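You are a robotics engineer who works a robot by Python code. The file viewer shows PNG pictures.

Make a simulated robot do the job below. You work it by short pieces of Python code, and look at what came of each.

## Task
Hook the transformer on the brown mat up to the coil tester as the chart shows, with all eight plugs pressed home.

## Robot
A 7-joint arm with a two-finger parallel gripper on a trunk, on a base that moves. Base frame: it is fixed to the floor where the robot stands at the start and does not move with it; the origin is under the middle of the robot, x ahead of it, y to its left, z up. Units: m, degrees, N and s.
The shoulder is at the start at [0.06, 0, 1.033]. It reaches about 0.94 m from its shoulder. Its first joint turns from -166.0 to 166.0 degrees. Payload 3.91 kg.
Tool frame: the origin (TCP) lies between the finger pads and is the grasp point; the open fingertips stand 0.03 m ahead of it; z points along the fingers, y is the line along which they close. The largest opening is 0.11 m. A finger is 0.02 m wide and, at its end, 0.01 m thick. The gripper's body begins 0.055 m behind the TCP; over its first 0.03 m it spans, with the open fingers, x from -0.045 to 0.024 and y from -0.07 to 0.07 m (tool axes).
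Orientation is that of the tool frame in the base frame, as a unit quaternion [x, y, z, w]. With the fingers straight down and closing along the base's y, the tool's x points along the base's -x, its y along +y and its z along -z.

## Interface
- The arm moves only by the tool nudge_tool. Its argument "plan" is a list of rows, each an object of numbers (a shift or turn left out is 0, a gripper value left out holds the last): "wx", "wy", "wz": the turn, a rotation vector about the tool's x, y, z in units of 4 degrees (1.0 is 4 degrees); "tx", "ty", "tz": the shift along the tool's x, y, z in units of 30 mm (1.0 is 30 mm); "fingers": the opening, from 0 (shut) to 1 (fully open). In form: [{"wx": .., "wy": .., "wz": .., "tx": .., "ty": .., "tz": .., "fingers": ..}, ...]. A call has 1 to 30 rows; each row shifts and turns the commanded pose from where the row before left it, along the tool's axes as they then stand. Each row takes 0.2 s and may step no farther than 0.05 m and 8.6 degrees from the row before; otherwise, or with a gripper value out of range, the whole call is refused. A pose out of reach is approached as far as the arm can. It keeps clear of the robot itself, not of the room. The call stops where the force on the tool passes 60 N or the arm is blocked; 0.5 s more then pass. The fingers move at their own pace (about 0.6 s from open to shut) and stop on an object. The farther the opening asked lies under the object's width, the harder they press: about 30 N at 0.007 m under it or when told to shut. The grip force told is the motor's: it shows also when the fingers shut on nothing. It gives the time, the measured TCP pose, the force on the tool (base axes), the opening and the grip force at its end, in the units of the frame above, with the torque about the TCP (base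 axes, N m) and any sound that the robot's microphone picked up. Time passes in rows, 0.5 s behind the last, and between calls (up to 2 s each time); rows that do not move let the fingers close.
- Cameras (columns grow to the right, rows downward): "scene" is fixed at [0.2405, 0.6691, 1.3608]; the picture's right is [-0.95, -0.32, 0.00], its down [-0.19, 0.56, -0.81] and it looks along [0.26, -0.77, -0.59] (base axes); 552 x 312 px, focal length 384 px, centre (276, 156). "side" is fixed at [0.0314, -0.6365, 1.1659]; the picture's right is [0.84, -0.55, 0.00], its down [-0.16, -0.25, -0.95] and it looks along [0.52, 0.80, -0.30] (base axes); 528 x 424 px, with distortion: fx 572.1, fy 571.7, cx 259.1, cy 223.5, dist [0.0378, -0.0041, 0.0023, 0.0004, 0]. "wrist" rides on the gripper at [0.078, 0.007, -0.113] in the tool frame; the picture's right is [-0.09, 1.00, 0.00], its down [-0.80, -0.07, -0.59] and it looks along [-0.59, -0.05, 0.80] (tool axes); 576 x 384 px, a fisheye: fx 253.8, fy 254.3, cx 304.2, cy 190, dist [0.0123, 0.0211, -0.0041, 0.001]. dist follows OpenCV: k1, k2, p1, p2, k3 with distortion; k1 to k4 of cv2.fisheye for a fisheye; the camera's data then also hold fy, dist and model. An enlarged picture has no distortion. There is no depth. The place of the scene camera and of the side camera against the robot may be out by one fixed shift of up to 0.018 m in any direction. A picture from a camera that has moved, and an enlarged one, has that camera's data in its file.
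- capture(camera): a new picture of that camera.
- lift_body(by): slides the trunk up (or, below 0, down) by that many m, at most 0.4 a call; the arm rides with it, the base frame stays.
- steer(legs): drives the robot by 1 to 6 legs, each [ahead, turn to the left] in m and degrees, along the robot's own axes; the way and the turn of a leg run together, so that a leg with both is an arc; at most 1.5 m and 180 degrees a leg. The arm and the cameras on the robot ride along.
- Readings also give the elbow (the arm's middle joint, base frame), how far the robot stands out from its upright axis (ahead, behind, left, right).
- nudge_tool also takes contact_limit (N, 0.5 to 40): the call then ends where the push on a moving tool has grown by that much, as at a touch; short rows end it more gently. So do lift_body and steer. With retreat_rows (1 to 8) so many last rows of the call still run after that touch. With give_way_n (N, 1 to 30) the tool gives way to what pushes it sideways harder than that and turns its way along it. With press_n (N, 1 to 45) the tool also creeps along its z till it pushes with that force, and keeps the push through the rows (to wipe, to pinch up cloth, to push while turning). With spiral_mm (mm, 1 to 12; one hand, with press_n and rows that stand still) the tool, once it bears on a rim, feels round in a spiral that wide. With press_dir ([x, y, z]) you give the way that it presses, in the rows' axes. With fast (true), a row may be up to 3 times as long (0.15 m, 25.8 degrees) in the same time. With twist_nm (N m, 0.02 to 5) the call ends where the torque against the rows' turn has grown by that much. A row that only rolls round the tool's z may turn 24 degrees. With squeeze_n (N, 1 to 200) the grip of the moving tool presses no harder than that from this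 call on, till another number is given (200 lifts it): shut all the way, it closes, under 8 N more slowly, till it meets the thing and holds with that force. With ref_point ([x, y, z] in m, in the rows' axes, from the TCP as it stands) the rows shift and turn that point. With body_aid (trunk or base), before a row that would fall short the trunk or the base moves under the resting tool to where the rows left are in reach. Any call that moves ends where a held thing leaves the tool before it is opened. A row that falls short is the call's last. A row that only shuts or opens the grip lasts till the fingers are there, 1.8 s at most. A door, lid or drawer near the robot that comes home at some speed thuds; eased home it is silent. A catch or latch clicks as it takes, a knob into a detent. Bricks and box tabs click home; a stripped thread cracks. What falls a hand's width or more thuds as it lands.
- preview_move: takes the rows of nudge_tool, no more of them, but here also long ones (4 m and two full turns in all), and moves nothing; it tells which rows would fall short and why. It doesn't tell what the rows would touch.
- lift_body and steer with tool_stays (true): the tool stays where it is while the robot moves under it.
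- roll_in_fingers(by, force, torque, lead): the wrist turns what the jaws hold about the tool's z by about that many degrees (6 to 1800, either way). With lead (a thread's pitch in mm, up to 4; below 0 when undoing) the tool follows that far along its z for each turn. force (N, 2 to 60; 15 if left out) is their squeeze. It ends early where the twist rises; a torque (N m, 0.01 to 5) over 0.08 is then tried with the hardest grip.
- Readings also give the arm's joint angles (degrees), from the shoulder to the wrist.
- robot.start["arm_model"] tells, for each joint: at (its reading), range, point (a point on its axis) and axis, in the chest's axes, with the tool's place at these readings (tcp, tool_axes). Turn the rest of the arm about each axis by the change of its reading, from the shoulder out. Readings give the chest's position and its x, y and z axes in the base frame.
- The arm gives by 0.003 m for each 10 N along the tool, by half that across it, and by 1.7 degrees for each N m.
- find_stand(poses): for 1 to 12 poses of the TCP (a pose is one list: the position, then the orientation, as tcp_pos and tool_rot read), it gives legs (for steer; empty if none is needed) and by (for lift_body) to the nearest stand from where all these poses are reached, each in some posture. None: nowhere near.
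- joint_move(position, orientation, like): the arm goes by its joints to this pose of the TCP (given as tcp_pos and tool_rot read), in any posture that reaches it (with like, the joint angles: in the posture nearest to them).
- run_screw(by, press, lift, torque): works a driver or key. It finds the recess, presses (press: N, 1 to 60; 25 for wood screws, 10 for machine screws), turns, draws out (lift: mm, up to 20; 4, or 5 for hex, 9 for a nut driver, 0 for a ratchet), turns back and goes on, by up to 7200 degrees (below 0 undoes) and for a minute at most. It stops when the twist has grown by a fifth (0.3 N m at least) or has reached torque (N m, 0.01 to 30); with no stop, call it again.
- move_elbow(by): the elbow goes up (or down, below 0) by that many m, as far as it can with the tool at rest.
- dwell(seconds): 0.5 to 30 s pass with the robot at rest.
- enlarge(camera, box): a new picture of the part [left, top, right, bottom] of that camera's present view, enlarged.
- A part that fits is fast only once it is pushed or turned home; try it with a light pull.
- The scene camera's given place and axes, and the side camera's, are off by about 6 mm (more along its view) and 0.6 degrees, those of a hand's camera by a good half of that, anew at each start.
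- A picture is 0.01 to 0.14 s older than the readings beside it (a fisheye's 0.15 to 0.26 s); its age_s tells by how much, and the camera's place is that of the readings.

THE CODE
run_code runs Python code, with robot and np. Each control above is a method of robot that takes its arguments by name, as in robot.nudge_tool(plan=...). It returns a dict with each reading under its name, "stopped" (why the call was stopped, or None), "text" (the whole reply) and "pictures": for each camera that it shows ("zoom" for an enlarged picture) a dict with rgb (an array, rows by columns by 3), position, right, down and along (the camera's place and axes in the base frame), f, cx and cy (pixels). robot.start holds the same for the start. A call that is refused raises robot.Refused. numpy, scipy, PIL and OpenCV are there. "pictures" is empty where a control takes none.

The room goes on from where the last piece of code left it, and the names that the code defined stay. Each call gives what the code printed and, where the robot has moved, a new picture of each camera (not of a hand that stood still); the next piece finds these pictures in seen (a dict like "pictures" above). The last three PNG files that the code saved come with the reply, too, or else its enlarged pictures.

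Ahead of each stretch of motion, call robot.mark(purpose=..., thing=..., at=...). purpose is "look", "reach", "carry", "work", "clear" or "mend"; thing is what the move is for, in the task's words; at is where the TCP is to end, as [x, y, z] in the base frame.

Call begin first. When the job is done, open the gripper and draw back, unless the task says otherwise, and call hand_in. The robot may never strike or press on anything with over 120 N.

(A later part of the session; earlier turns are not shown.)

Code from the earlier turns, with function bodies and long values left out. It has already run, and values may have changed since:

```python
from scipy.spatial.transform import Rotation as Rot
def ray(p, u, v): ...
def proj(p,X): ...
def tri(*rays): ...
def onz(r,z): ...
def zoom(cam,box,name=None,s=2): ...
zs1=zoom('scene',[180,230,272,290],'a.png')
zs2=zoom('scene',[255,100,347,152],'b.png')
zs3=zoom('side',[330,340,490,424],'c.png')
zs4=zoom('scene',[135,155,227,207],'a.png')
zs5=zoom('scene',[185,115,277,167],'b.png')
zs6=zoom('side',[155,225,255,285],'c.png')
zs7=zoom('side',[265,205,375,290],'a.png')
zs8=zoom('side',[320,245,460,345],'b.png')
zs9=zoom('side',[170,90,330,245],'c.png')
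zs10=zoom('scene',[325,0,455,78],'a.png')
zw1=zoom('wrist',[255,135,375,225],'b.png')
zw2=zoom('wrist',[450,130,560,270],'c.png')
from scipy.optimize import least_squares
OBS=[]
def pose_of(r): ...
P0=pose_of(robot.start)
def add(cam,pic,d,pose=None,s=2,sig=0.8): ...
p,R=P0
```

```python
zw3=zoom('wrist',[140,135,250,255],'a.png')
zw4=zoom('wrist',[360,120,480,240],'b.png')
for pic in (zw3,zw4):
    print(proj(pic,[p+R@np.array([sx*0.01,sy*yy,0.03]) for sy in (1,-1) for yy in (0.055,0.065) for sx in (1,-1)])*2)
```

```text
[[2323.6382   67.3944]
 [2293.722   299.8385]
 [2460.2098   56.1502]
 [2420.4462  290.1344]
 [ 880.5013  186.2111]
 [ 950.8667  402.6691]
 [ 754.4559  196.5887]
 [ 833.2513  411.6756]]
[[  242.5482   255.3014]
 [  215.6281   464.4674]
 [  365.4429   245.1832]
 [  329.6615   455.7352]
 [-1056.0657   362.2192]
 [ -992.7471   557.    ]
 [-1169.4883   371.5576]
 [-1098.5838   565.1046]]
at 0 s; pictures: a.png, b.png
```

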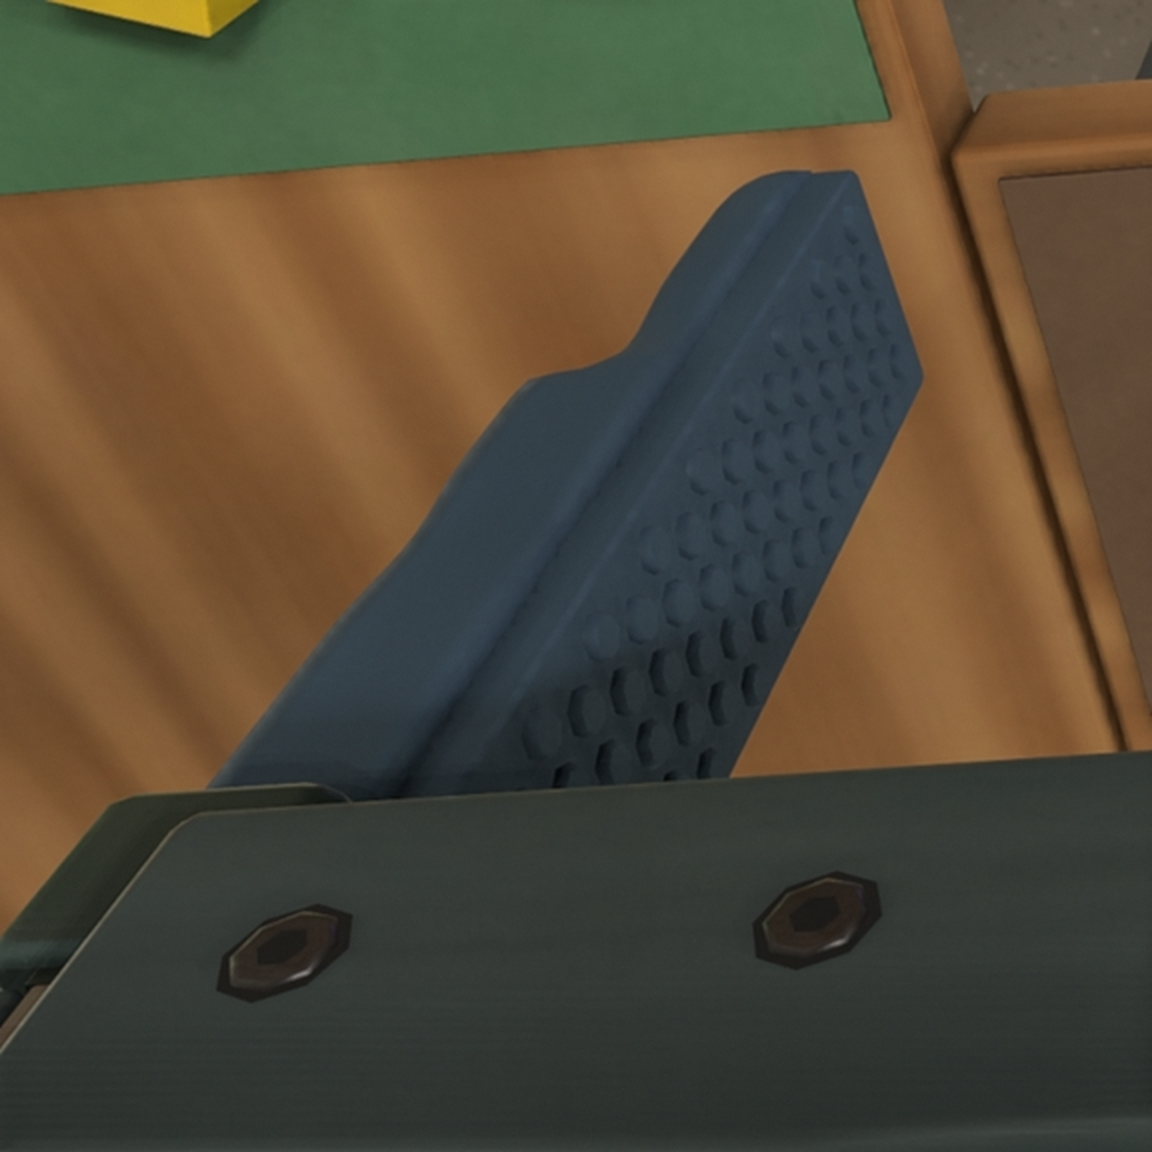

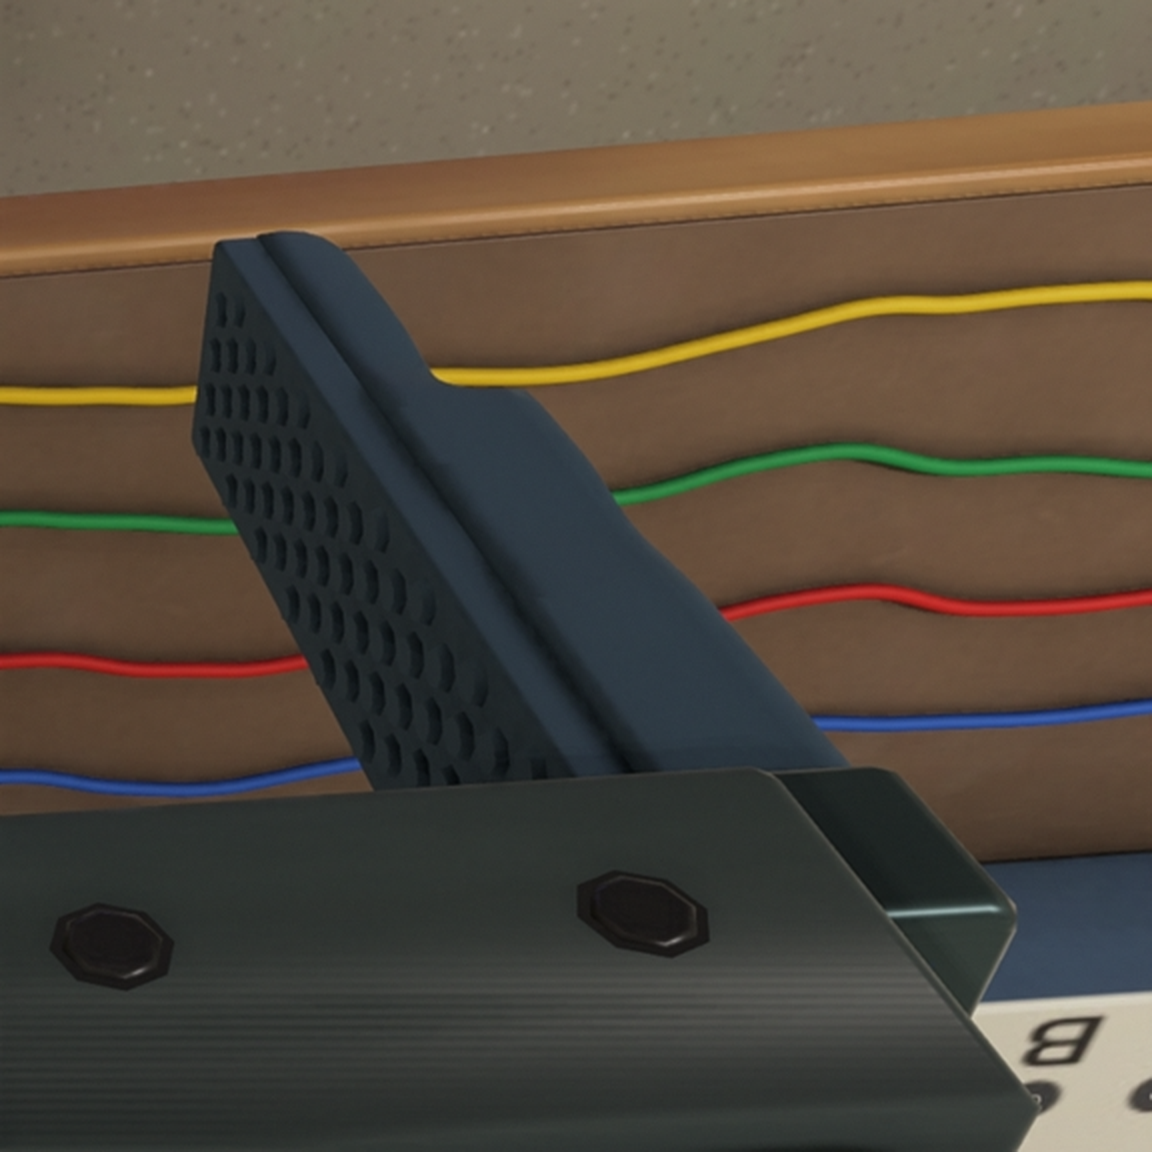

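```python
P0o=P0+(0.1102,)
add('wrist',zw3,{'@tip+-':(857,171),'@tip--':(924,380),'@h-2':(285,952),'@h-1':(817,920)},pose=P0o,sig=1.5)
add('wrist',zw4,{'@tip++':(216,241),'@tip-+':(191,443),'@h+1':(112,946),'@h+2':(643,913)},pose=P0o,sig=1.5)
add('side',zs9,{'@tip++':(278,624),'@tip-+':(376,608),'@h+2':(220,110),'@h+1':(278,122),'@h-1':(436,156),'@h-2':(509,171),'@fs+-':(710,290),'@fs--':(772,283)},pose=P0o,sig=1.0)
add('scene',zs10,{'@fs-+':(428,319),'@fs++':(472,324)},pose=P0o,sig=1.0)
add('scene',zs10,{'@out++':(447,602),'@out-+':(371,592)},pose=P0o,sig=2.0)
G0=np.array([0.01,0.03, 0.024,0.028,0.05,-0.063, 0.0055,0.015,-0.047, 0.01])
Gs=np.array([0.0003,0.0005, 0.002,0.01,0.01,0.01, 0.003,0.01,0.01, 0.001])
def toolpt(n,G,op):
    sg=lambda c: 1 if c=='+' else -1
    if n.startswith('@tip'): return np.array([sg(n[4])*G[0],sg(n[5])*op/2,G[1]])
    if n.startswith('@out'): return np.array([sg(n[4])*G[0],sg(n[5])*(op/2+G[9]),G[1]])
    if n.startswith('@h'): return np.array([G[2],sg(n[2])*G[2+int(n[3])],G[5]])
    if n.startswith('@fs'): return np.array([sg(n[3])*G[6],sg(n[4])*(op/2+G[7]),G[8]])
CAMS=['scene','side','wrist']
def corr(cam,pic,C):
    # C: 3x6 corrections in camera's own axes (shift, rotvec)
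    c=C[CAMS.index(cam)]
    M=np.stack([pic['right'],pic['down'],pic['along']],1)
    U,_,Vt=np.linalg.svd(M); M=U@Vt
    q=dict(pic); q['position']=np.array(pic['position'])+M@c[:3]
    M2=M@Rot.from_rotvec(c[3:]).as_matrix()
    q['right'],q['down'],q['along']=M2.T
    return q
EXTRA=[]  # functions (pts dict)->residual list
def BA(verbose=True):
    global C,G,PT
    names=[n for n in sorted(set(o[2] for o in OBS)) if n[0] not in '@#' and len(set((o[0],tuple(np.round(o[1]['position'],3))) for o in OBS if o[2]==n))>1]
    held=[n for n in sorted(set(o[2] for o in OBS)) if n[0]=='#']
    X0=[tri(*[ray(o[1],o[3],o[4]) for o in OBS if o[2]==n])[0] for n in names]
    for n in held:
        rs=[]
        for o in OBS:
            if o[2]==n:
                a,d=ray(o[1],o[3],o[4]); rs.append((o[6][1].T@(a-o[6][0]),o[6][1].T@d))
        X0.append(tri(*rs)[0])
    names=names+held
    obs=[o for o in OBS if o[2] in names or o[2][0]=='@']
    def unpack(x): return x[:18].reshape(3,6),x[18:21],x[21:21+len(G0)],dict(zip(names,x[21+len(G0):].reshape(-1,3)))
    Ms=[np.stack([robot.start['pictures'][c][k] for k in('right','down','along')],1) for c in CAMS]
    def res(x):
        C,sh,G,P=unpack(x); r=[]
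        for cam,pic,n,u,v,sig,pose in obs:
            if n[0]=='@': X=pose[0]+pose[1]@toolpt(n,G,pose[2])
            elif n[0]=='#': X=pose[0]+pose[1]@P[n]
            else: X=P[n]
            r+=list((proj(corr(cam,pic,C),X)[0]-(u,v))/sig)
        for i in (0,1):
            r+=list((C[i,:3]-Ms[i].T@sh)/[0.004,0.004,0.007]); r+=list(C[i,3:]/np.radians(0.45))
        r+=list(C[2,:3]/0.0025); r+=list(C[2,3:]/np.radians(0.3))
        r+=list(sh/0.01); r+=list((G-G0)/Gs)
        for f in EXTRA: r+=list(f(P))
        return np.array(r)
    x0=np.concatenate([np.zeros(21),G0,np.ravel(X0)])
    s=least_squares(res,x0,x_scale=0.001,loss='soft_l1',f_scale=2.0)
    C,sh,G,PT=unpack(s.x)
    cov=np.linalg.inv(s.jac.T@s.jac); sd=np.sqrt(np.diag(cov))
    if verbose:
        print('cost',s.cost,len(s.fun)); print(C); print(sh,G)
        for i,n in enumerate(names): print(n,PT[n],sd[21+len(G0)+3*i:][:3])
        r=s.fun[:2*len(obs)].reshape(-1,2)
        for o,e in zip(obs,r):
            if np.abs(e).max()>2: print('  big',o[0],o[2],e)
def flat(P):
    r=[]
    zs=[P[c+e+k][2] for c in 'rgby' for e in 'PM' for k in 'tr']
    r+=list((np.array(zs)-np.mean(zs))/0.0004)
    for grp in ('ABCD','123456'):
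        zs=[P[c][2] for c in grp]; r+=list((np.array(zs)-np.mean(zs))/0.0001)
    return r
EXTRA.append(flat)
BA()
```

```text
cost 21.743823986983152 275
[[ 0.0054 -0.0079  0.0043  0.002   0.0075  0.0006]
 [-0.0041 -0.0053 -0.0078 -0.0041 -0.0019  0.0051]
 [ 0.0028  0.0015 -0.0006 -0.0013 -0.0032 -0.0005]]
[-0.0047 -0.004   0.0064] [ 0.0097  0.0301  0.023   0.025   0.0455 -0.0628  0.0055  0.0156 -0.0475
  0.0098]
1 [0.6237 0.0028 0.8188] [0.0016 0.0011 0.0013]
2 [ 0.6219 -0.0308  0.8188] [0.0016 0.001  0.0013]
3 [ 0.6199 -0.0646  0.8188] [0.0015 0.0009 0.0013]
4 [ 0.618  -0.0983  0.8188] [0.0015 0.0008 0.0013]
5 [ 0.6162 -0.1319  0.8188] [0.0015 0.0008 0.0013]
6 [ 0.6139 -0.1655  0.8188] [0.0015 0.0007 0.0013]
A [0.6254 0.1778 0.8385] [0.0017 0.0016 0.0013]
B [0.6259 0.1439 0.8386] [0.0017 0.0015 0.0013]
Bmm [ 0.5758 -0.1876  0.8177] [0.0015 0.0008 0.0013]
Bpm [ 0.6351 -0.1906  0.8183] [0.0017 0.0009 0.0014]
Bpp [0.6478 0.025  0.8183] [0.0018 0.0013 0.0014]
C [0.6262 0.1103 0.8385] [0.0016 0.0014 0.0013]
D [0.6266 0.0766 0.8385] [0.0016 0.0013 0.0013]
Tmm [0.5906 0.0483 0.8363] [0.0015 0.0013 0.0013]
Tpm [0.7068 0.0505 0.8372] [0.002  0.0013 0.0015]
bMb [ 0.538  -0.2821  0.7894] [0.0014 0.0007 0.0015]
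bMr [ 0.5376 -0.2437  0.7896] [0.0013 0.0006 0.0013]
bMt [ 0.5381 -0.2952  0.7895] [0.0013 0.0007 0.0013]
bPr [0.5354 0.2055 0.7897] [0.0015 0.0017 0.0013]
bPt [0.5358 0.257  0.7895] [0.0015 0.0019 0.0013]
gMb [ 0.4564 -0.2376  0.7891] [0.0011 0.0005 0.0014]
gMr [ 0.4566 -0.1998  0.7895] [0.001  0.0005 0.0013]
gMt [ 0.4561 -0.251   0.7894] [0.001  0.0005 0.0013]
gPr [0.4632 0.2501 0.7897] [0.0013 0.0019 0.0013]
gPt [0.4644 0.3013 0.7892] [0.0013 0.002  0.0013]
rMb [ 0.5011 -0.2276  0.7888] [0.0013 0.0006 0.0014]
rMr [ 0.5005 -0.1898  0.7895] [0.0012 0.0006 0.0013]
rMt [ 0.5005 -0.241   0.7894] [0.0012 0.0006 0.0013]
rPr [0.5025 0.2602 0.7897] [0.0014 0.0019 0.0013]
rPt [0.5034 0.3112 0.7893] [0.0014 0.0021 0.0013]
yMb [ 0.424  -0.242   0.7897] [0.001  0.0005 0.0013]
yMr [ 0.4237 -0.204   0.7896] [0.0009 0.0005 0.0013]
yMt [ 0.4245 -0.2552  0.7894] [0.0009 0.0005 0.0013]
yPr [0.4192 0.2459 0.7895] [0.0012 0.0018 0.0013]
yPt [0.4191 0.297  0.7893] [0.0012 0.002  0.0013]
at 0 s; pictures: none, as the robot has not moved
```

```python
zh=zoom('side',[110,0,330,180],'a.png')
zh2=zoom('scene',[335,0,425,50],'b.png')
def totool(cam,pic,u,v,axis,val,pose=P0,s=2):
    o,d=ray(corr(cam,pic,C),u/s,v/s); o=pose[1].T@(o-pose[0]); d=pose[1].T@d
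    return o+d*(val-o[axis])/d[axis]
print('housing', totool('side',zs9,548,100,0,0.023), totool('side',zs9,552,240,0,0.023), totool('side',zs9,197,45,0,0.023), totool('side',zs9,202,157,0,0.023))
print('step', totool('side',zs9,665,622,0,0.01), totool('side',zs9,242,455,0,0.01))
print('block', totool('scene',zs10,317,195,0,-0.045), totool('scene',zs10,332,65,0,-0.045), totool('scene',zs10,350,40,0,-0.045))
for n in ('A',):
    pass
sc=corr('scene',robot.start['pictures']['scene'],C)
print('chart foot', onz(ray(sc,119,220),0.783))
print('tester corner', onz(ray(corr('wrist',zw2,C),369/2,708/2),0.8385))
print('mat corner', onz(ray(corr('wrist',zw2,C),945/2,113/2),0.783), onz(ray(corr('wrist',zw3,C),1001/2,178/2),0.783),onz(ray(corr('scene',zs2,C),930/2,218/2),0.783))
print(tri(ray(corr('wrist',zw3,C),1001/2,178/2),ray(corr('scene',zs2,C),930/2,218/2)))
print('transformer', tri(ray(corr('scene',zs5,C),245/2,218/2),ray(corr('side',zs8,C),585/2,152/2)), tri(ray(corr('scene',zs5,C),378/2,86/2),ray(corr('side',zs8,C),789/2,242/2)))
r=robot.preview_move(plan=[dict(tx=-5,ty=5,wz=10)])
print(r['text'])
```

```text
housing [ 0.023  -0.0561 -0.0738] [ 0.023  -0.0568 -0.0543] [ 0.023   0.0527 -0.073 ] [ 0.023   0.0526 -0.0545]
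step [ 0.01   -0.0664  0.0015] [0.01   0.0677 0.0015]
block [-0.045   0.0002 -0.0546] [-0.045   0.0053 -0.0904] [-0.045  -0.0314 -0.0879]
chart foot [0.7298 0.2205 0.783 ]
tester corner [0.5869 0.2017 0.8385]
mat corner [0.3929 0.3255 0.783 ] [ 0.3921 -0.3393  0.783 ] [ 0.3926 -0.3402  0.783 ]
(array([ 0.3922, -0.3393,  0.7834]), [np.float64(0.00023928835632224077), np.float64(0.0002392883563222124)])
transformer (array([ 0.6625, -0.0557,  0.8458]), [np.float64(9.16689277746509e-05), np.float64(9.166892777439106e-05)]) (array([ 0.6593, -0.1128,  0.8461]), [np.float64(4.4645865538333257e-05), np.float64(4.4645865538376963e-05)])
every row is in reach
at 0 s; pictures: scene, wrist, side, a.png, b.png
```

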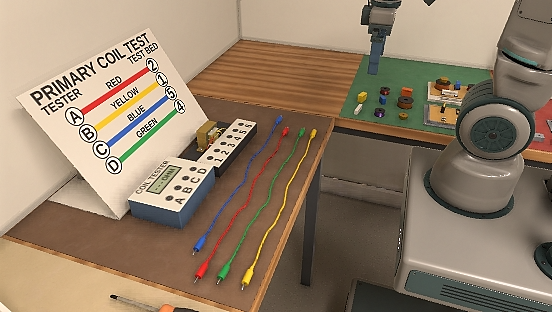

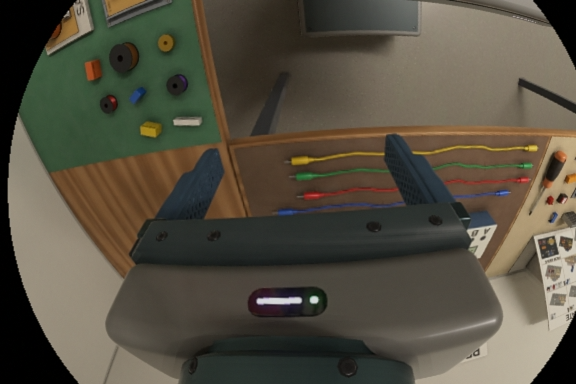

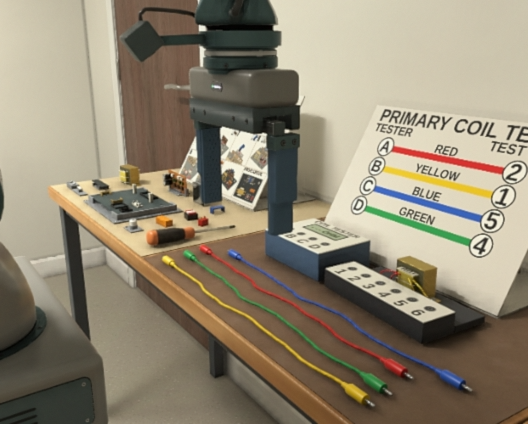

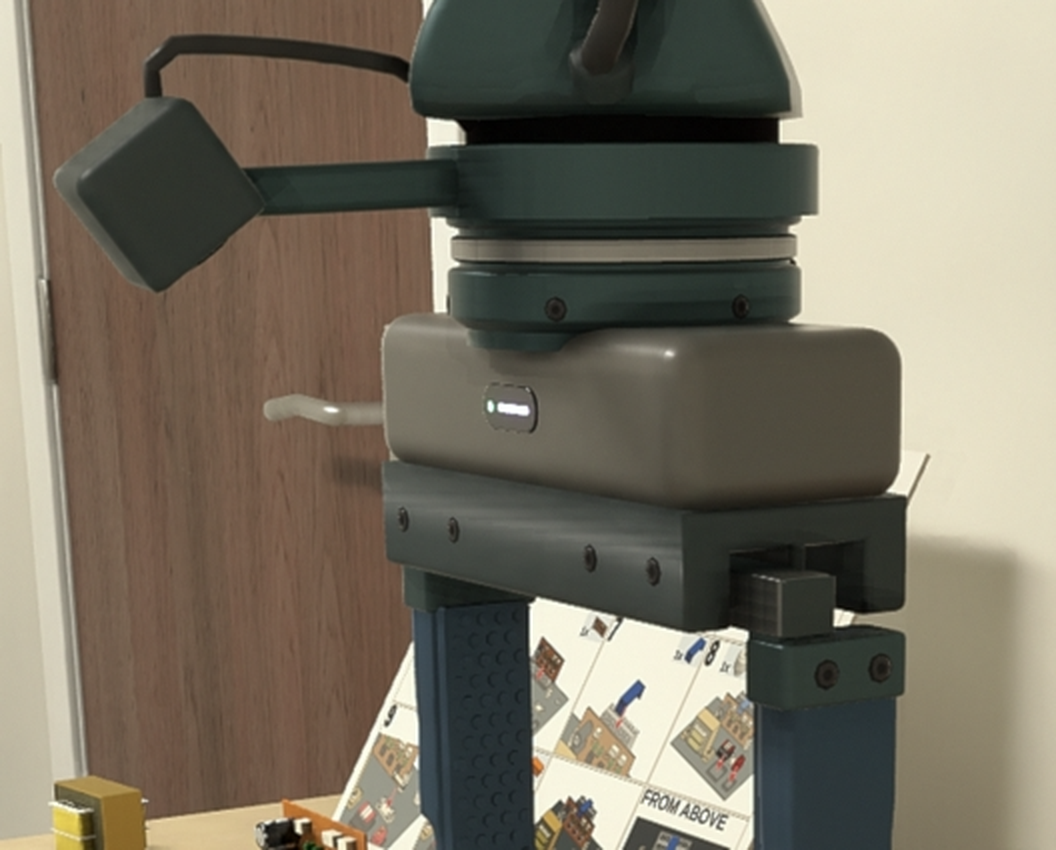

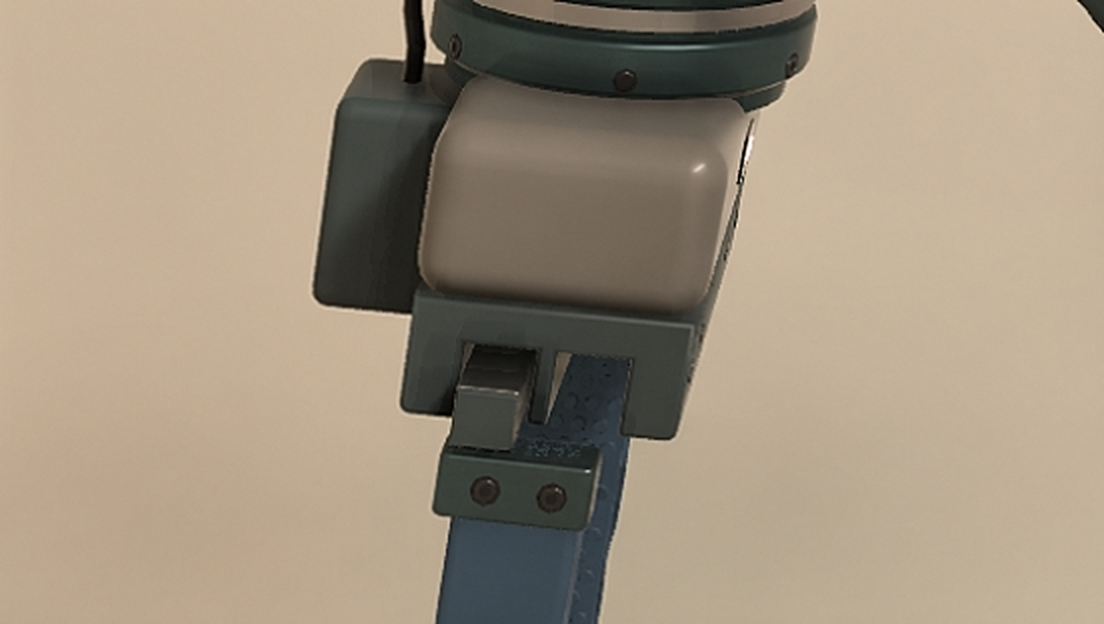

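```python
from scipy.interpolate import CubicSpline, PchipInterpolator
from scipy.spatial.transform import RotationSpline, Slerp
EZ=np.array([0,0,1.])
def unit(v): v=np.array(v,float); return v/np.linalg.norm(v)
def axes_t(th):
    t=np.radians(th); return np.array([np.cos(t),0,np.sin(t)]),np.array([np.sin(t),0,-np.cos(t)])
def tip_tool(th,s=0.0355,d=0.005):
    pin,up=axes_t(th); return np.array([-0.01,0,0.03])+d*up+s*pin
def frame(pin,up,th):
    pin=unit(pin); up=unit(up-pin*(up@pin)); t=np.radians(th)
    x=np.cos(t)*pin+np.sin(t)*up; z=np.sin(t)*pin-np.cos(t)*up
    return np.stack([x,np.cross(z,x),z],1)
def grasp_pose(tip,dr,th,**k):
    dr=unit([dr[0],dr[1],0]); R=frame(dr,EZ,th); return np.array(tip)-R@tip_tool(th,**k),R
def ins_pose(X,a,th,tt=None):
    R=frame(-EZ,np.array(a,float),th); return np.array(X)-R@(tip_tool(th) if tt is None else tt),R
def rows_between(poses,fing=None):
    rows=[]
    for i in range(1,len(poses)):
        (p0,R0),(p1,R1)=poses[i-1],poses[i]
        t=R0.T@(p1-p0)/0.03; w=np.degrees(Rot.from_matrix(R0.T@R1).as_rotvec())/4
        r=dict(tx=t[0],ty=t[1],tz=t[2],wx=w[0],wy=w[1],wz=w[2]); r={k:float(round(v,5)) for k,v in r.items()}
        if fing is not None and fing[i-1] is not None: r['fingers']=float(fing[i-1])
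        rows.append(r)
    return rows
def path(wps,ref=np.zeros(3),vmax=0.04,wmax=7.5,nmin=2,ease=0.25):
    # smooth path through waypoints (p,R); ref = tool point that follows the spline
    P=np.array([p+R@ref for p,R in wps]); Rs=Rot.from_matrix([R for p,R in wps])
    seg=[max(np.linalg.norm(P[i+1]-P[i])/vmax,np.degrees((Rs[i].inv()*Rs[i+1]).magnitude())/wmax,1e-3) for i in range(len(wps)-1)]
    T=np.concatenate([[0],np.cumsum(seg)])
    ps=PchipInterpolator(T,P)
    rv=PchipInterpolator(T,(Rs[0].inv()*Rs).as_rotvec()) if (Rs[0].inv()*Rs).magnitude().max()<np.radians(150) else None
    rs=(lambda t:Rs[0]*Rot.from_rotvec(rv(t))) if rv is not None else RotationSpline(T,Rs)
    tt=np.linspace(0,T[-1],600); RR=rs(tt); PP=ps(tt)-RR.apply(ref)
    ds=np.maximum(np.linalg.norm(np.diff(PP,axis=0),axis=1)/vmax,np.degrees((RR[:-1].inv()*RR[1:]).magnitude())/wmax)+1e-9
    S=np.concatenate([[0],np.cumsum(ds)])
    n=max(nmin,int(np.ceil(S[-1]/(1-ease))))
    u=(np.arange(n)+0.5)/n; v=np.minimum(1,np.minimum(u,1-u)/ease) if ease>0 else np.ones(n)
    s=np.concatenate([[0],np.cumsum(v)]); s=s/s[-1]*S[-1]
    ts=np.interp(s,S,tt); RR=rs(ts); PP=ps(ts)-RR.apply(ref)
    return [(PP[i],RR[i].as_matrix()) for i in range(n+1)]
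CUR=P0
def plugline(c,e): 
    t,r=PT[c+e+'t'],PT[c+e+'r']; return t,unit(t-r)
seq=[('g','P','D',35),('b','P','C',35),('y','P','B',35),('r','P','A',35),('y','M','1',40),('r','M','2',40),('g','M','4',40),('b','M','5',40)]
for c,e,s,th in seq:
    g=grasp_pose(*plugline(c,e),th); i=ins_pose(PT[s]-[0,0,0.013],[0,1 if e=='P' else -1,0],th)
    print(c,e,g[0],i[0])
    print('   ',robot.preview_move(plan=rows_between([CUR,(g[0]+[0,0,0.08],g[1]),g,(g[0]+[0,0,0.08],g[1]),(i[0]+[0,0,0.04],i[1]),i]))['text'].replace('\n',' | '))
```

```text
g P [0.4633 0.2568 0.8145] [0.6266 0.1019 0.8701]
    every row is in reach
b P [0.5355 0.2125 0.8148] [0.6262 0.1356 0.8701]
    every row is in reach
y P [0.4192 0.2525 0.8146] [0.6259 0.1693 0.8701]
    every row is in reach
r P [0.5026 0.2667 0.8147] [0.6254 0.2031 0.87  ]
    every row is in reach
y M [ 0.4237 -0.2081  0.8138] [ 0.6237 -0.0216  0.8529]
    every row is in reach
r M [ 0.5005 -0.1939  0.8138] [ 0.6219 -0.0552  0.8529]
    every row is in reach
g M [ 0.4566 -0.2038  0.8138] [ 0.618  -0.1227  0.8529]
    every row is in reach
b M [ 0.5376 -0.2481  0.8139] [ 0.6162 -0.1563  0.8529]
    every row is in reach
at 0 s; pictures: scene, wrist, side
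```

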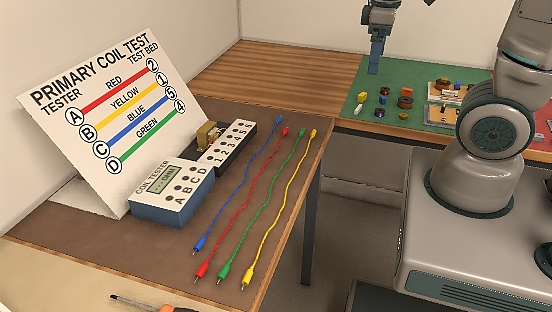

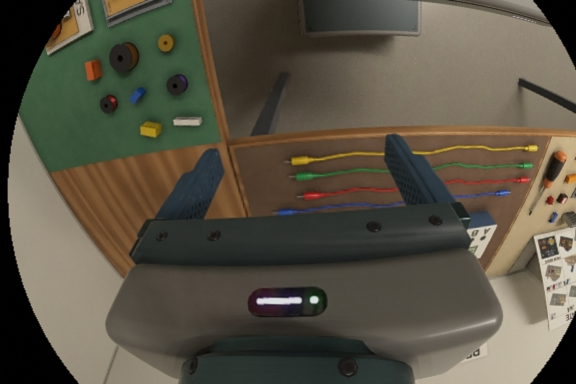

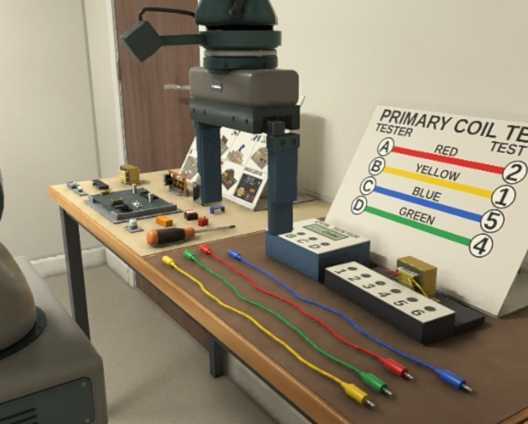

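```python
LOG=[]
def show(r):
    keep=('t','tcp_pos','tool_rot','wrist_force','ft_torque','opening','finger_force','joint angles','stopped')
    print(r['text'])
def go(poses,fing=None,extra=None,quiet=False,**kw):
    global CUR,LAST,MEAS
    n=len(poses)-1
    if fing is not None and np.isscalar(fing): fing=[fing]*n
    rows=rows_between(poses,fing)+(extra or [])
    r=robot.nudge_tool(plan=rows,**kw); LAST=r; LOG.append(r)
    MEAS=pose_of(r)+(r['opening'],)
    CUR=poses[-1]
    e=MEAS[0]-CUR[0]; w=np.degrees(Rot.from_matrix(MEAS[1]@CUR[1].T).as_rotvec())
    if not quiet: show(r)
    print('rows',len(rows),'stopped',r['stopped'],'err mm',np.round(e*1000,2),'deg',np.round(w,2))
    return r
def up(P,h): return (P[0]+np.array([0,0,h]),P[1])
th=35
g=grasp_pose(*plugline('g','P'),th)
pre=up(g,0.025)
mid=(g[0]+[-0.015,-0.06,0.10],Slerp([0,1],Rot.from_matrix([CUR[1],g[1]]))(0.93).as_matrix())
ps=path([CUR,mid,pre]); print(len(ps))
robot.mark(purpose='reach',thing='green lead plug (tester end)',at=[float(x) for x in g[0]])
n=len(ps)-1
r=go(ps,fing=list(np.interp(np.arange(n),[0,n*0.6],[0.95,0.22])))
```

```text
22
t: 4.5
tcp_pos: [0.4648, 0.256, 0.8397]
tool_rot: [0.682, 0.666, 0.215, -0.21]
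wrist_force: [-0.4, 0.2, -0.1]
ft_torque: [-0.02, -0.03, 0.0]
opening: 0.0239
finger_force: 0.1
joint angles: [-15.7, 36.5, 3.9, 121.1, 74.8, 31.6, 41.3]
elbow: [0.3071, 0.074, 1.3181]
joints allow a turn about the tool's z of: [130.0, -340.0]
trunk travel left (down, up): [-0.478, 0.132]
robot x, y, heading: [0.0001, 0.0008, 0.1]
stands out: [0.521, 0.25, 0.282, 0.258]
chest position: [-0.0008, -0.0001, 1.0335]
chest axes: [[1.0, 0.0, -0.0002], [0.0, 1.0, 0.0], [0.0002, 0.0, 1.0]]
rows 21 stopped None err mm [ 1.46 -0.81  0.17] deg [-0.    0.    0.07]
at 5 s; pictures: scene, wrist, side
```

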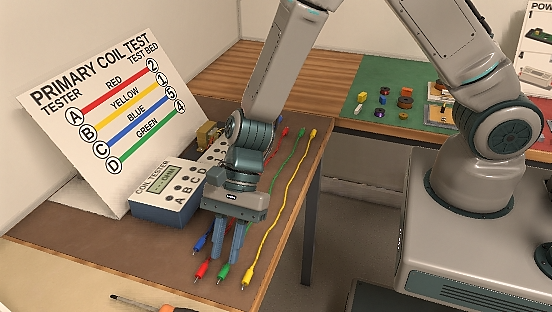

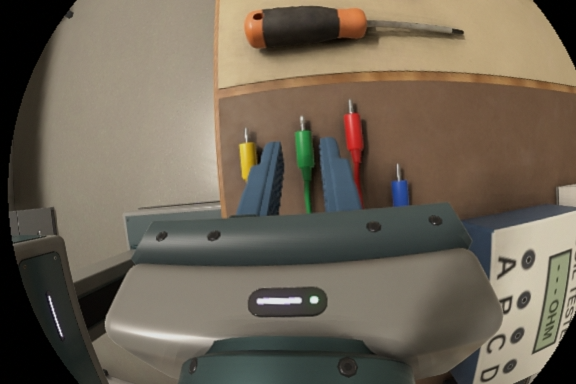

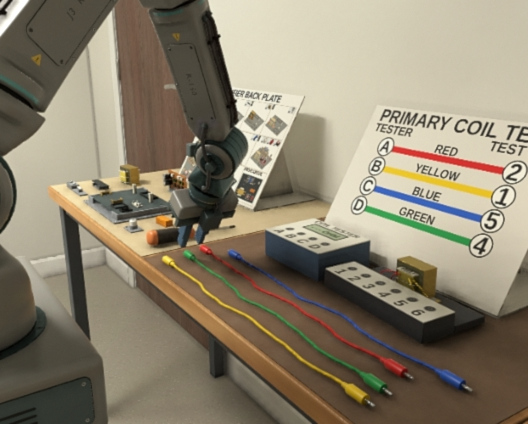

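```python
P1=MEAS
za=zoom('wrist',[235,90,415,210],'a.png')
zb=zoom('scene',[180,190,280,292],'b.png',s=2)
zc=zoom('side',[150,190,250,275],'c.png')
```

```text
at 5 s; pictures: a.png, b.png, c.png
```

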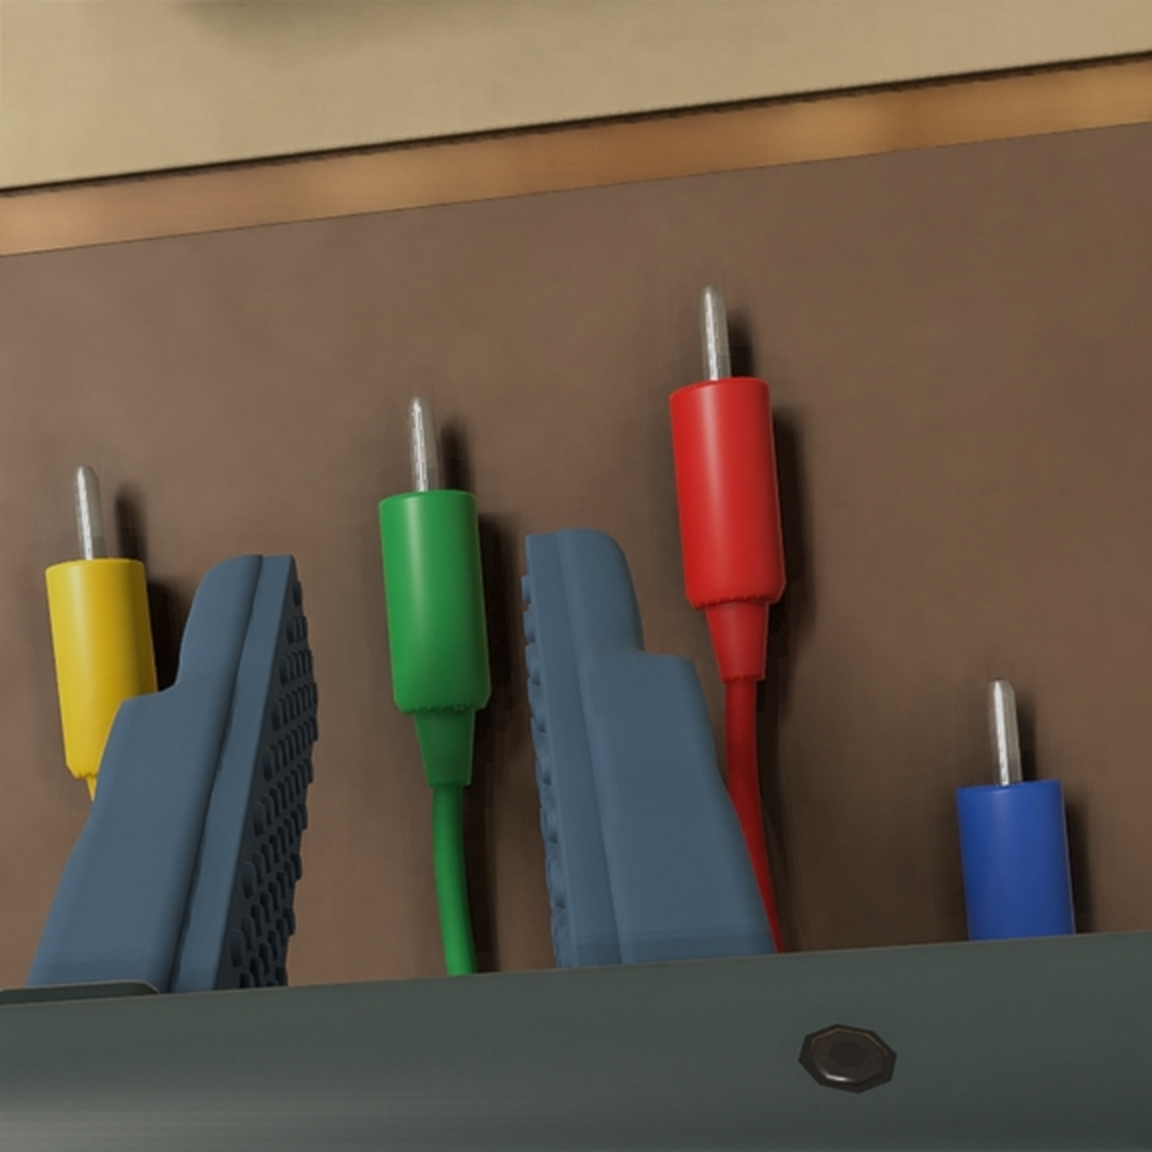

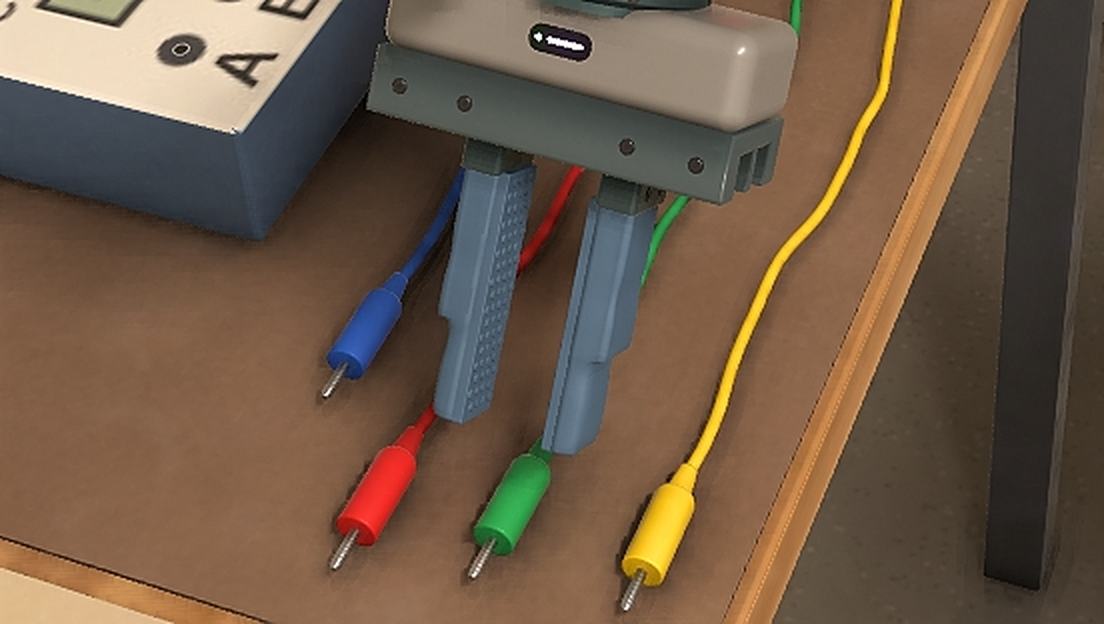

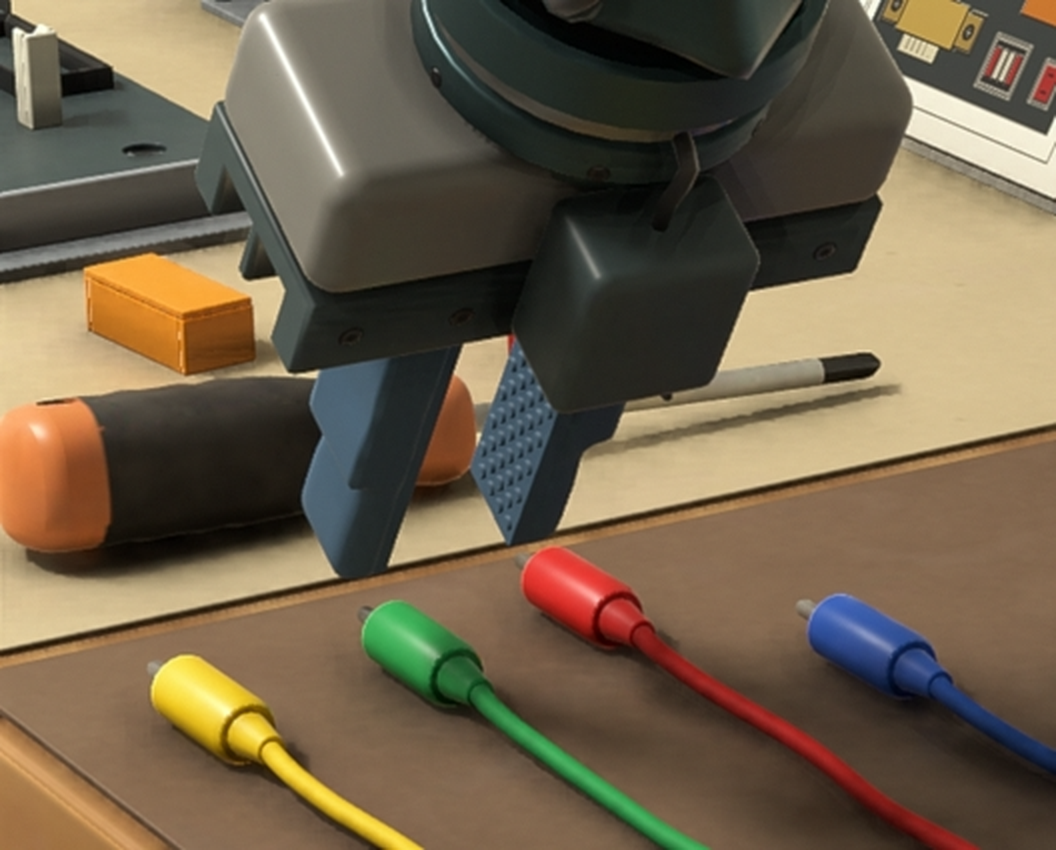

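```python
add('wrist',za,dict(yPt=(85,465),gPt=(419,397),rPt=(712,286),bPt=(1000,679),gPr=(449,784),rPr=(743,679)),pose=P1,sig=1.2)
add('wrist',za,{'@tip+-':(293,556),'@tip++':(527,536),'@h+1':(847,1058)},pose=P1,sig=1.5)
add('scene',zb,{'@h+2':(400,86),'@h+1':(464,103),'@h-1':(627,147),'@h-2':(696,165)},pose=P1,sig=0.6)
add('scene',zb,{'@tip++':(461,421),'@tip+-':(543,449)},pose=P1,sig=1.2)
add('side',zc,{'@k-2':(350,336),'@k-1':(461,317),'@k+2':(824,251)},pose=P1,sig=0.8)
add('side',zc,{'@tip-+':(509,545),'@tip++':(471,468),'@tip--':(386,572)},pose=P1,sig=1.2)
_tp=toolpt
def toolpt(n,G,op):
    if n.startswith('@k'):
        q=_tp('@h'+n[2:],G,op); q[0]*=-1; return q
    return _tp(n,G,op)
def pkey(pose): return tuple(np.round(pose[0],5))
XPREV={}
def BA(verbose=True,only=None):
    global C,G,PT,DP
    alln=sorted(set(o[2] for o in OBS))
    names=[n for n in alln if n[0] not in '@#' and len(set((o[0],tuple(np.round(o[1]['position'],3))) for o in OBS if o[2]==n))>1]
    held=[n for n in alln if n[0]=='#']
    X0=[tri(*[ray(corr(o[0],o[1],C),o[3],o[4]) for o in OBS if o[2]==n])[0] for n in names]
    for n in held:
        rs=[]
        for o in OBS:
            if o[2]==n:
                a,d=ray(corr(o[0],o[1],C),o[3],o[4]); rs.append((o[6][1].T@(a-o[6][0]),o[6][1].T@d))
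        X0.append(tri(*rs)[0])
    names=names+held
    obs=[o for o in OBS if o[2] in names or o[2][0]=='@']
    pk=sorted(set(pkey(o[6]) for o in obs if o[6] is not None)); nG=len(G0); n0=21+nG; n1=n0+6*len(pk)
    ci=np.array([CAMS.index(o[0]) for o in obs]); pi=np.array([pk.index(pkey(o[6])) if o[6] is not None else 0 for o in obs])
    def orth(pic):
        M=np.stack([pic['right'],pic['down'],pic['along']],1); U,_,Vt=np.linalg.svd(M); return U@Vt
    M=np.array([orth(o[1]) for o in obs]); O=np.array([o[1]['position'] for o in obs])
    F=np.array([o[1]['f'] for o in obs]); UV=np.array([[o[3]-o[1]['cx'],o[4]-o[1]['cy']] for o in obs]); SG=np.array([o[5] for o in obs])
    Pp=np.array([o[6][0] if o[6] is not None else np.zeros(3) for o in obs]); PR=np.array([o[6][1] if o[6] is not None else np.eye(3) for o in obs])
    ist=np.array([o[2][0] in '@#' for o in obs]); isw=ci==2
    ni=np.array([names.index(o[2]) if o[2] in names else 0 for o in obs]); isg=np.array([o[2][0]=='@' for o in obs])
    A0=np.array([toolpt(o[2],np.zeros(nG),o[6][2]) if o[2][0]=='@' else np.zeros(3) for o in obs])
    AG=np.array([[toolpt(o[2],np.eye(nG)[k],0) if o[2][0]=='@' else np.zeros(3) for k in range(nG)] for o in obs])
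    Ms=[orth(robot.start['pictures'][c]) for c in CAMS]
    def unpack(x): return x[:18].reshape(3,6),x[18:21],x[21:n0],x[n0:n1].reshape(-1,6),x[n1:].reshape(-1,3)
    def res(x):
        C,sh,G,D,X=unpack(x)
        Y=np.where(isg[:,None],A0+np.einsum('nkj,k->nj',AG,G),X[ni])
        dR=Rot.from_rotvec(D[:,3:]).as_matrix()[pi]; dp=D[pi,:3]
        Y=np.where(ist[:,None],Pp+dp+np.einsum('nij,njk,nk->ni',dR,PR,Y),Y)
        Oc=O+np.einsum('nij,nj->ni',M,C[ci,:3]); Mc=M@Rot.from_rotvec(C[:,3:]).as_matrix()[ci]
        Oc=np.where(isw[:,None],Pp+dp+np.einsum('nij,nj->ni',dR,Oc-Pp),Oc); Mc=np.where(isw[:,None,None],dR@Mc,Mc)
        c=np.einsum('nji,nj->ni',Mc,Y-Oc)
        r=[((c[:,:2]/c[:,2:]*F[:,None]-UV)/SG[:,None]).ravel()]
        for i in (0,1): r+=[(C[i,:3]-Ms[i].T@sh)/[0.004,0.004,0.007],C[i,3:]/np.radians(0.45)]
        r+=[C[2,:3]/0.0025,C[2,3:]/np.radians(0.3),sh/0.01,(G-G0)/Gs,(D/([0.0005]*3+[0.0015]*3)).ravel()]
        P=dict(zip(names,X))
        for f in EXTRA: r.append(np.array(f(P)))
        return np.concatenate(r)
    x0=np.concatenate([C.ravel(),np.zeros(3),G,np.zeros(6*len(pk)),np.ravel(X0)])
    s=least_squares(res,x0,x_scale=0.001,loss='soft_l1',f_scale=2.0)
    C,sh,G,D,X=unpack(s.x); PT=dict(zip(names,X)); DP=dict(zip(pk,D))
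    sd=np.sqrt(np.diag(np.linalg.inv(s.jac.T@s.jac)))
    if verbose:
        print('cost',round(s.cost,1),len(s.fun)); 
        if only is None: print(C); print(sh,G)
        for k in pk: print('pose',np.array(k),np.round(DP[k][:3]*1000,2),np.round(np.degrees(DP[k][3:]),2))
        for i,n in enumerate(names):
            if only is None or n in only: print(n,PT[n],sd[n1+3*i:][:3])
        r=s.fun[:2*len(obs)].reshape(-1,2)
        for o,e in zip(obs,r):
            if np.abs(e).max()>2.5: print('  big',o[0],o[2],e)
BA()
```

```text
cost 74.6 329
[[ 0.0049 -0.0058 -0.0036  0.0014  0.0055  0.001 ]
 [-0.0033 -0.004  -0.0109 -0.0034 -0.0028  0.0041]
 [ 0.0028  0.0014 -0.0012 -0.0032 -0.0028 -0.0002]]
[-0.0049 -0.0028  0.0059] [ 0.0098  0.03    0.0229  0.0251  0.0459 -0.0628  0.0055  0.0164 -0.0477
  0.0102]
pose [ 0.287  -0.2093  1.05  ] [-0.07  0.22 -0.51] [0.02 0.05 0.07]
pose [0.4648 0.256  0.8397] [ 0.08 -0.22  0.49] [-0.14  0.02 -0.01]
1 [0.6269 0.0054 0.8165] [0.0006 0.0006 0.0008]
2 [ 0.625  -0.0284  0.8165] [0.0007 0.0006 0.0008]
3 [ 0.623  -0.0625  0.8165] [0.0007 0.0006 0.0008]
4 [ 0.6212 -0.0965  0.8165] [0.0007 0.0006 0.0008]
5 [ 0.6194 -0.1303  0.8165] [0.0007 0.0006 0.0008]
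6 [ 0.6171 -0.1642  0.8165] [0.0008 0.0006 0.0008]
A [0.6284 0.1818 0.8364] [0.0006 0.0006 0.0008]
B [0.6289 0.1477 0.8365] [0.0006 0.0006 0.0008]
Bmm [ 0.5788 -0.1866  0.8153] [0.0009 0.0008 0.0009]
Bpm [ 0.6385 -0.1895  0.816 ] [0.001  0.0008 0.0009]
Bpp [0.6511 0.0278 0.8161] [0.0009 0.0008 0.001 ]
C [0.6293 0.1138 0.8364] [0.0006 0.0006 0.0008]
D [0.6297 0.0798 0.8364] [0.0006 0.0006 0.0008]
Tmm [0.5934 0.0512 0.8341] [0.0007 0.0008 0.0009]
Tpm [0.7106 0.0536 0.8351] [0.0009 0.0008 0.0009]
bMb [ 0.5407 -0.2819  0.7868] [0.001  0.0007 0.001 ]
bMr [ 0.5403 -0.2432  0.787 ] [0.0009 0.0006 0.0008]
bMt [ 0.5408 -0.2951  0.7868] [0.0009 0.0007 0.0008]
bPr [0.5376 0.2097 0.787 ] [0.0006 0.0007 0.0008]
bPt [0.5375 0.262  0.7868] [0.0006 0.0006 0.0008]
gMb [ 0.4584 -0.2372  0.7864] [0.0008 0.0006 0.001 ]
gMr [ 0.4586 -0.199   0.7868] [0.0007 0.0006 0.0008]
gMt [ 0.4582 -0.2506  0.7866] [0.0008 0.0006 0.0008]
gPr [0.465  0.2553 0.7869] [0.0005 0.0006 0.0008]
gPt [0.466  0.3063 0.7866] [0.0005 0.0006 0.0008]
rMb [ 0.5035 -0.227   0.7862] [0.0009 0.0006 0.001 ]
rMr [ 0.5028 -0.1888  0.7868] [0.0008 0.0006 0.0008]
rMt [ 0.5029 -0.2405  0.7867] [0.0008 0.0006 0.0008]
rPr [0.5044 0.2653 0.7871] [0.0005 0.0006 0.0008]
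rPt [0.5051 0.3162 0.7867] [0.0006 0.0007 0.0008]
yMb [ 0.4258 -0.2416  0.787 ] [0.0008 0.0006 0.0009]
yMr [ 0.4254 -0.2033  0.7868] [0.0007 0.0006 0.0008]
yMt [ 0.4263 -0.2549  0.7866] [0.0007 0.0006 0.0008]
yPr [0.4204 0.2503 0.7869] [0.0006 0.0007 0.0008]
yPt [0.4206 0.3022 0.7865] [0.0006 0.0006 0.0008]
  big wrist @tip+- [3.9927 0.3195]
  big wrist @h+1 [5.8604 7.0176]
at 5 s; pictures: none, as the robot has not moved
```

```python
for nm,pic,P in (('start',robot.start['pictures']['wrist'],P0),('zw3',zw3,P0),('za',za,P1),('seen',seen['wrist'],P1),('last',LAST['pictures'].get('wrist'),P1)):
    if pic is None: continue
    M=np.stack([pic['right'],pic['down'],pic['along']],1)
    print(nm,pic['position'],P[1].T@(pic['position']-P[0]),(P[1].T@M).T.ravel(),pic['f'])
rr=robot.capture(camera='wrist'); print(rr['text'])
print(CUR[0])
```

```text
start [ 0.2084 -0.203   1.1644] [ 0.0786  0.0063 -0.1144] [-0.089   0.996  -0.0004 -0.8018 -0.0719 -0.5933 -0.591  -0.0525  0.805 ] 253.8
zw3 [ 0.2084 -0.203   1.1644] [ 0.0786  0.0063 -0.1144] [-0.089   0.996  -0.0004 -0.8018 -0.0719 -0.5933 -0.591  -0.0525  0.805 ] 1034.5
za [0.4704 0.2558 0.9778] [ 0.0792  0.0056 -0.1132] [-0.0883  0.9961  0.0008 -0.8007 -0.0705 -0.5948 -0.5925 -0.0532  0.8039] 733.7
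seen [0.4704 0.2558 0.9778] [ 0.0792  0.0056 -0.1132] [-0.0883  0.9961  0.0008 -0.8007 -0.0705 -0.5948 -0.5925 -0.0532  0.8039] 253.8
taken
[0.4633 0.2568 0.8395]
at 5 s; pictures: none, as the robot has not moved
```

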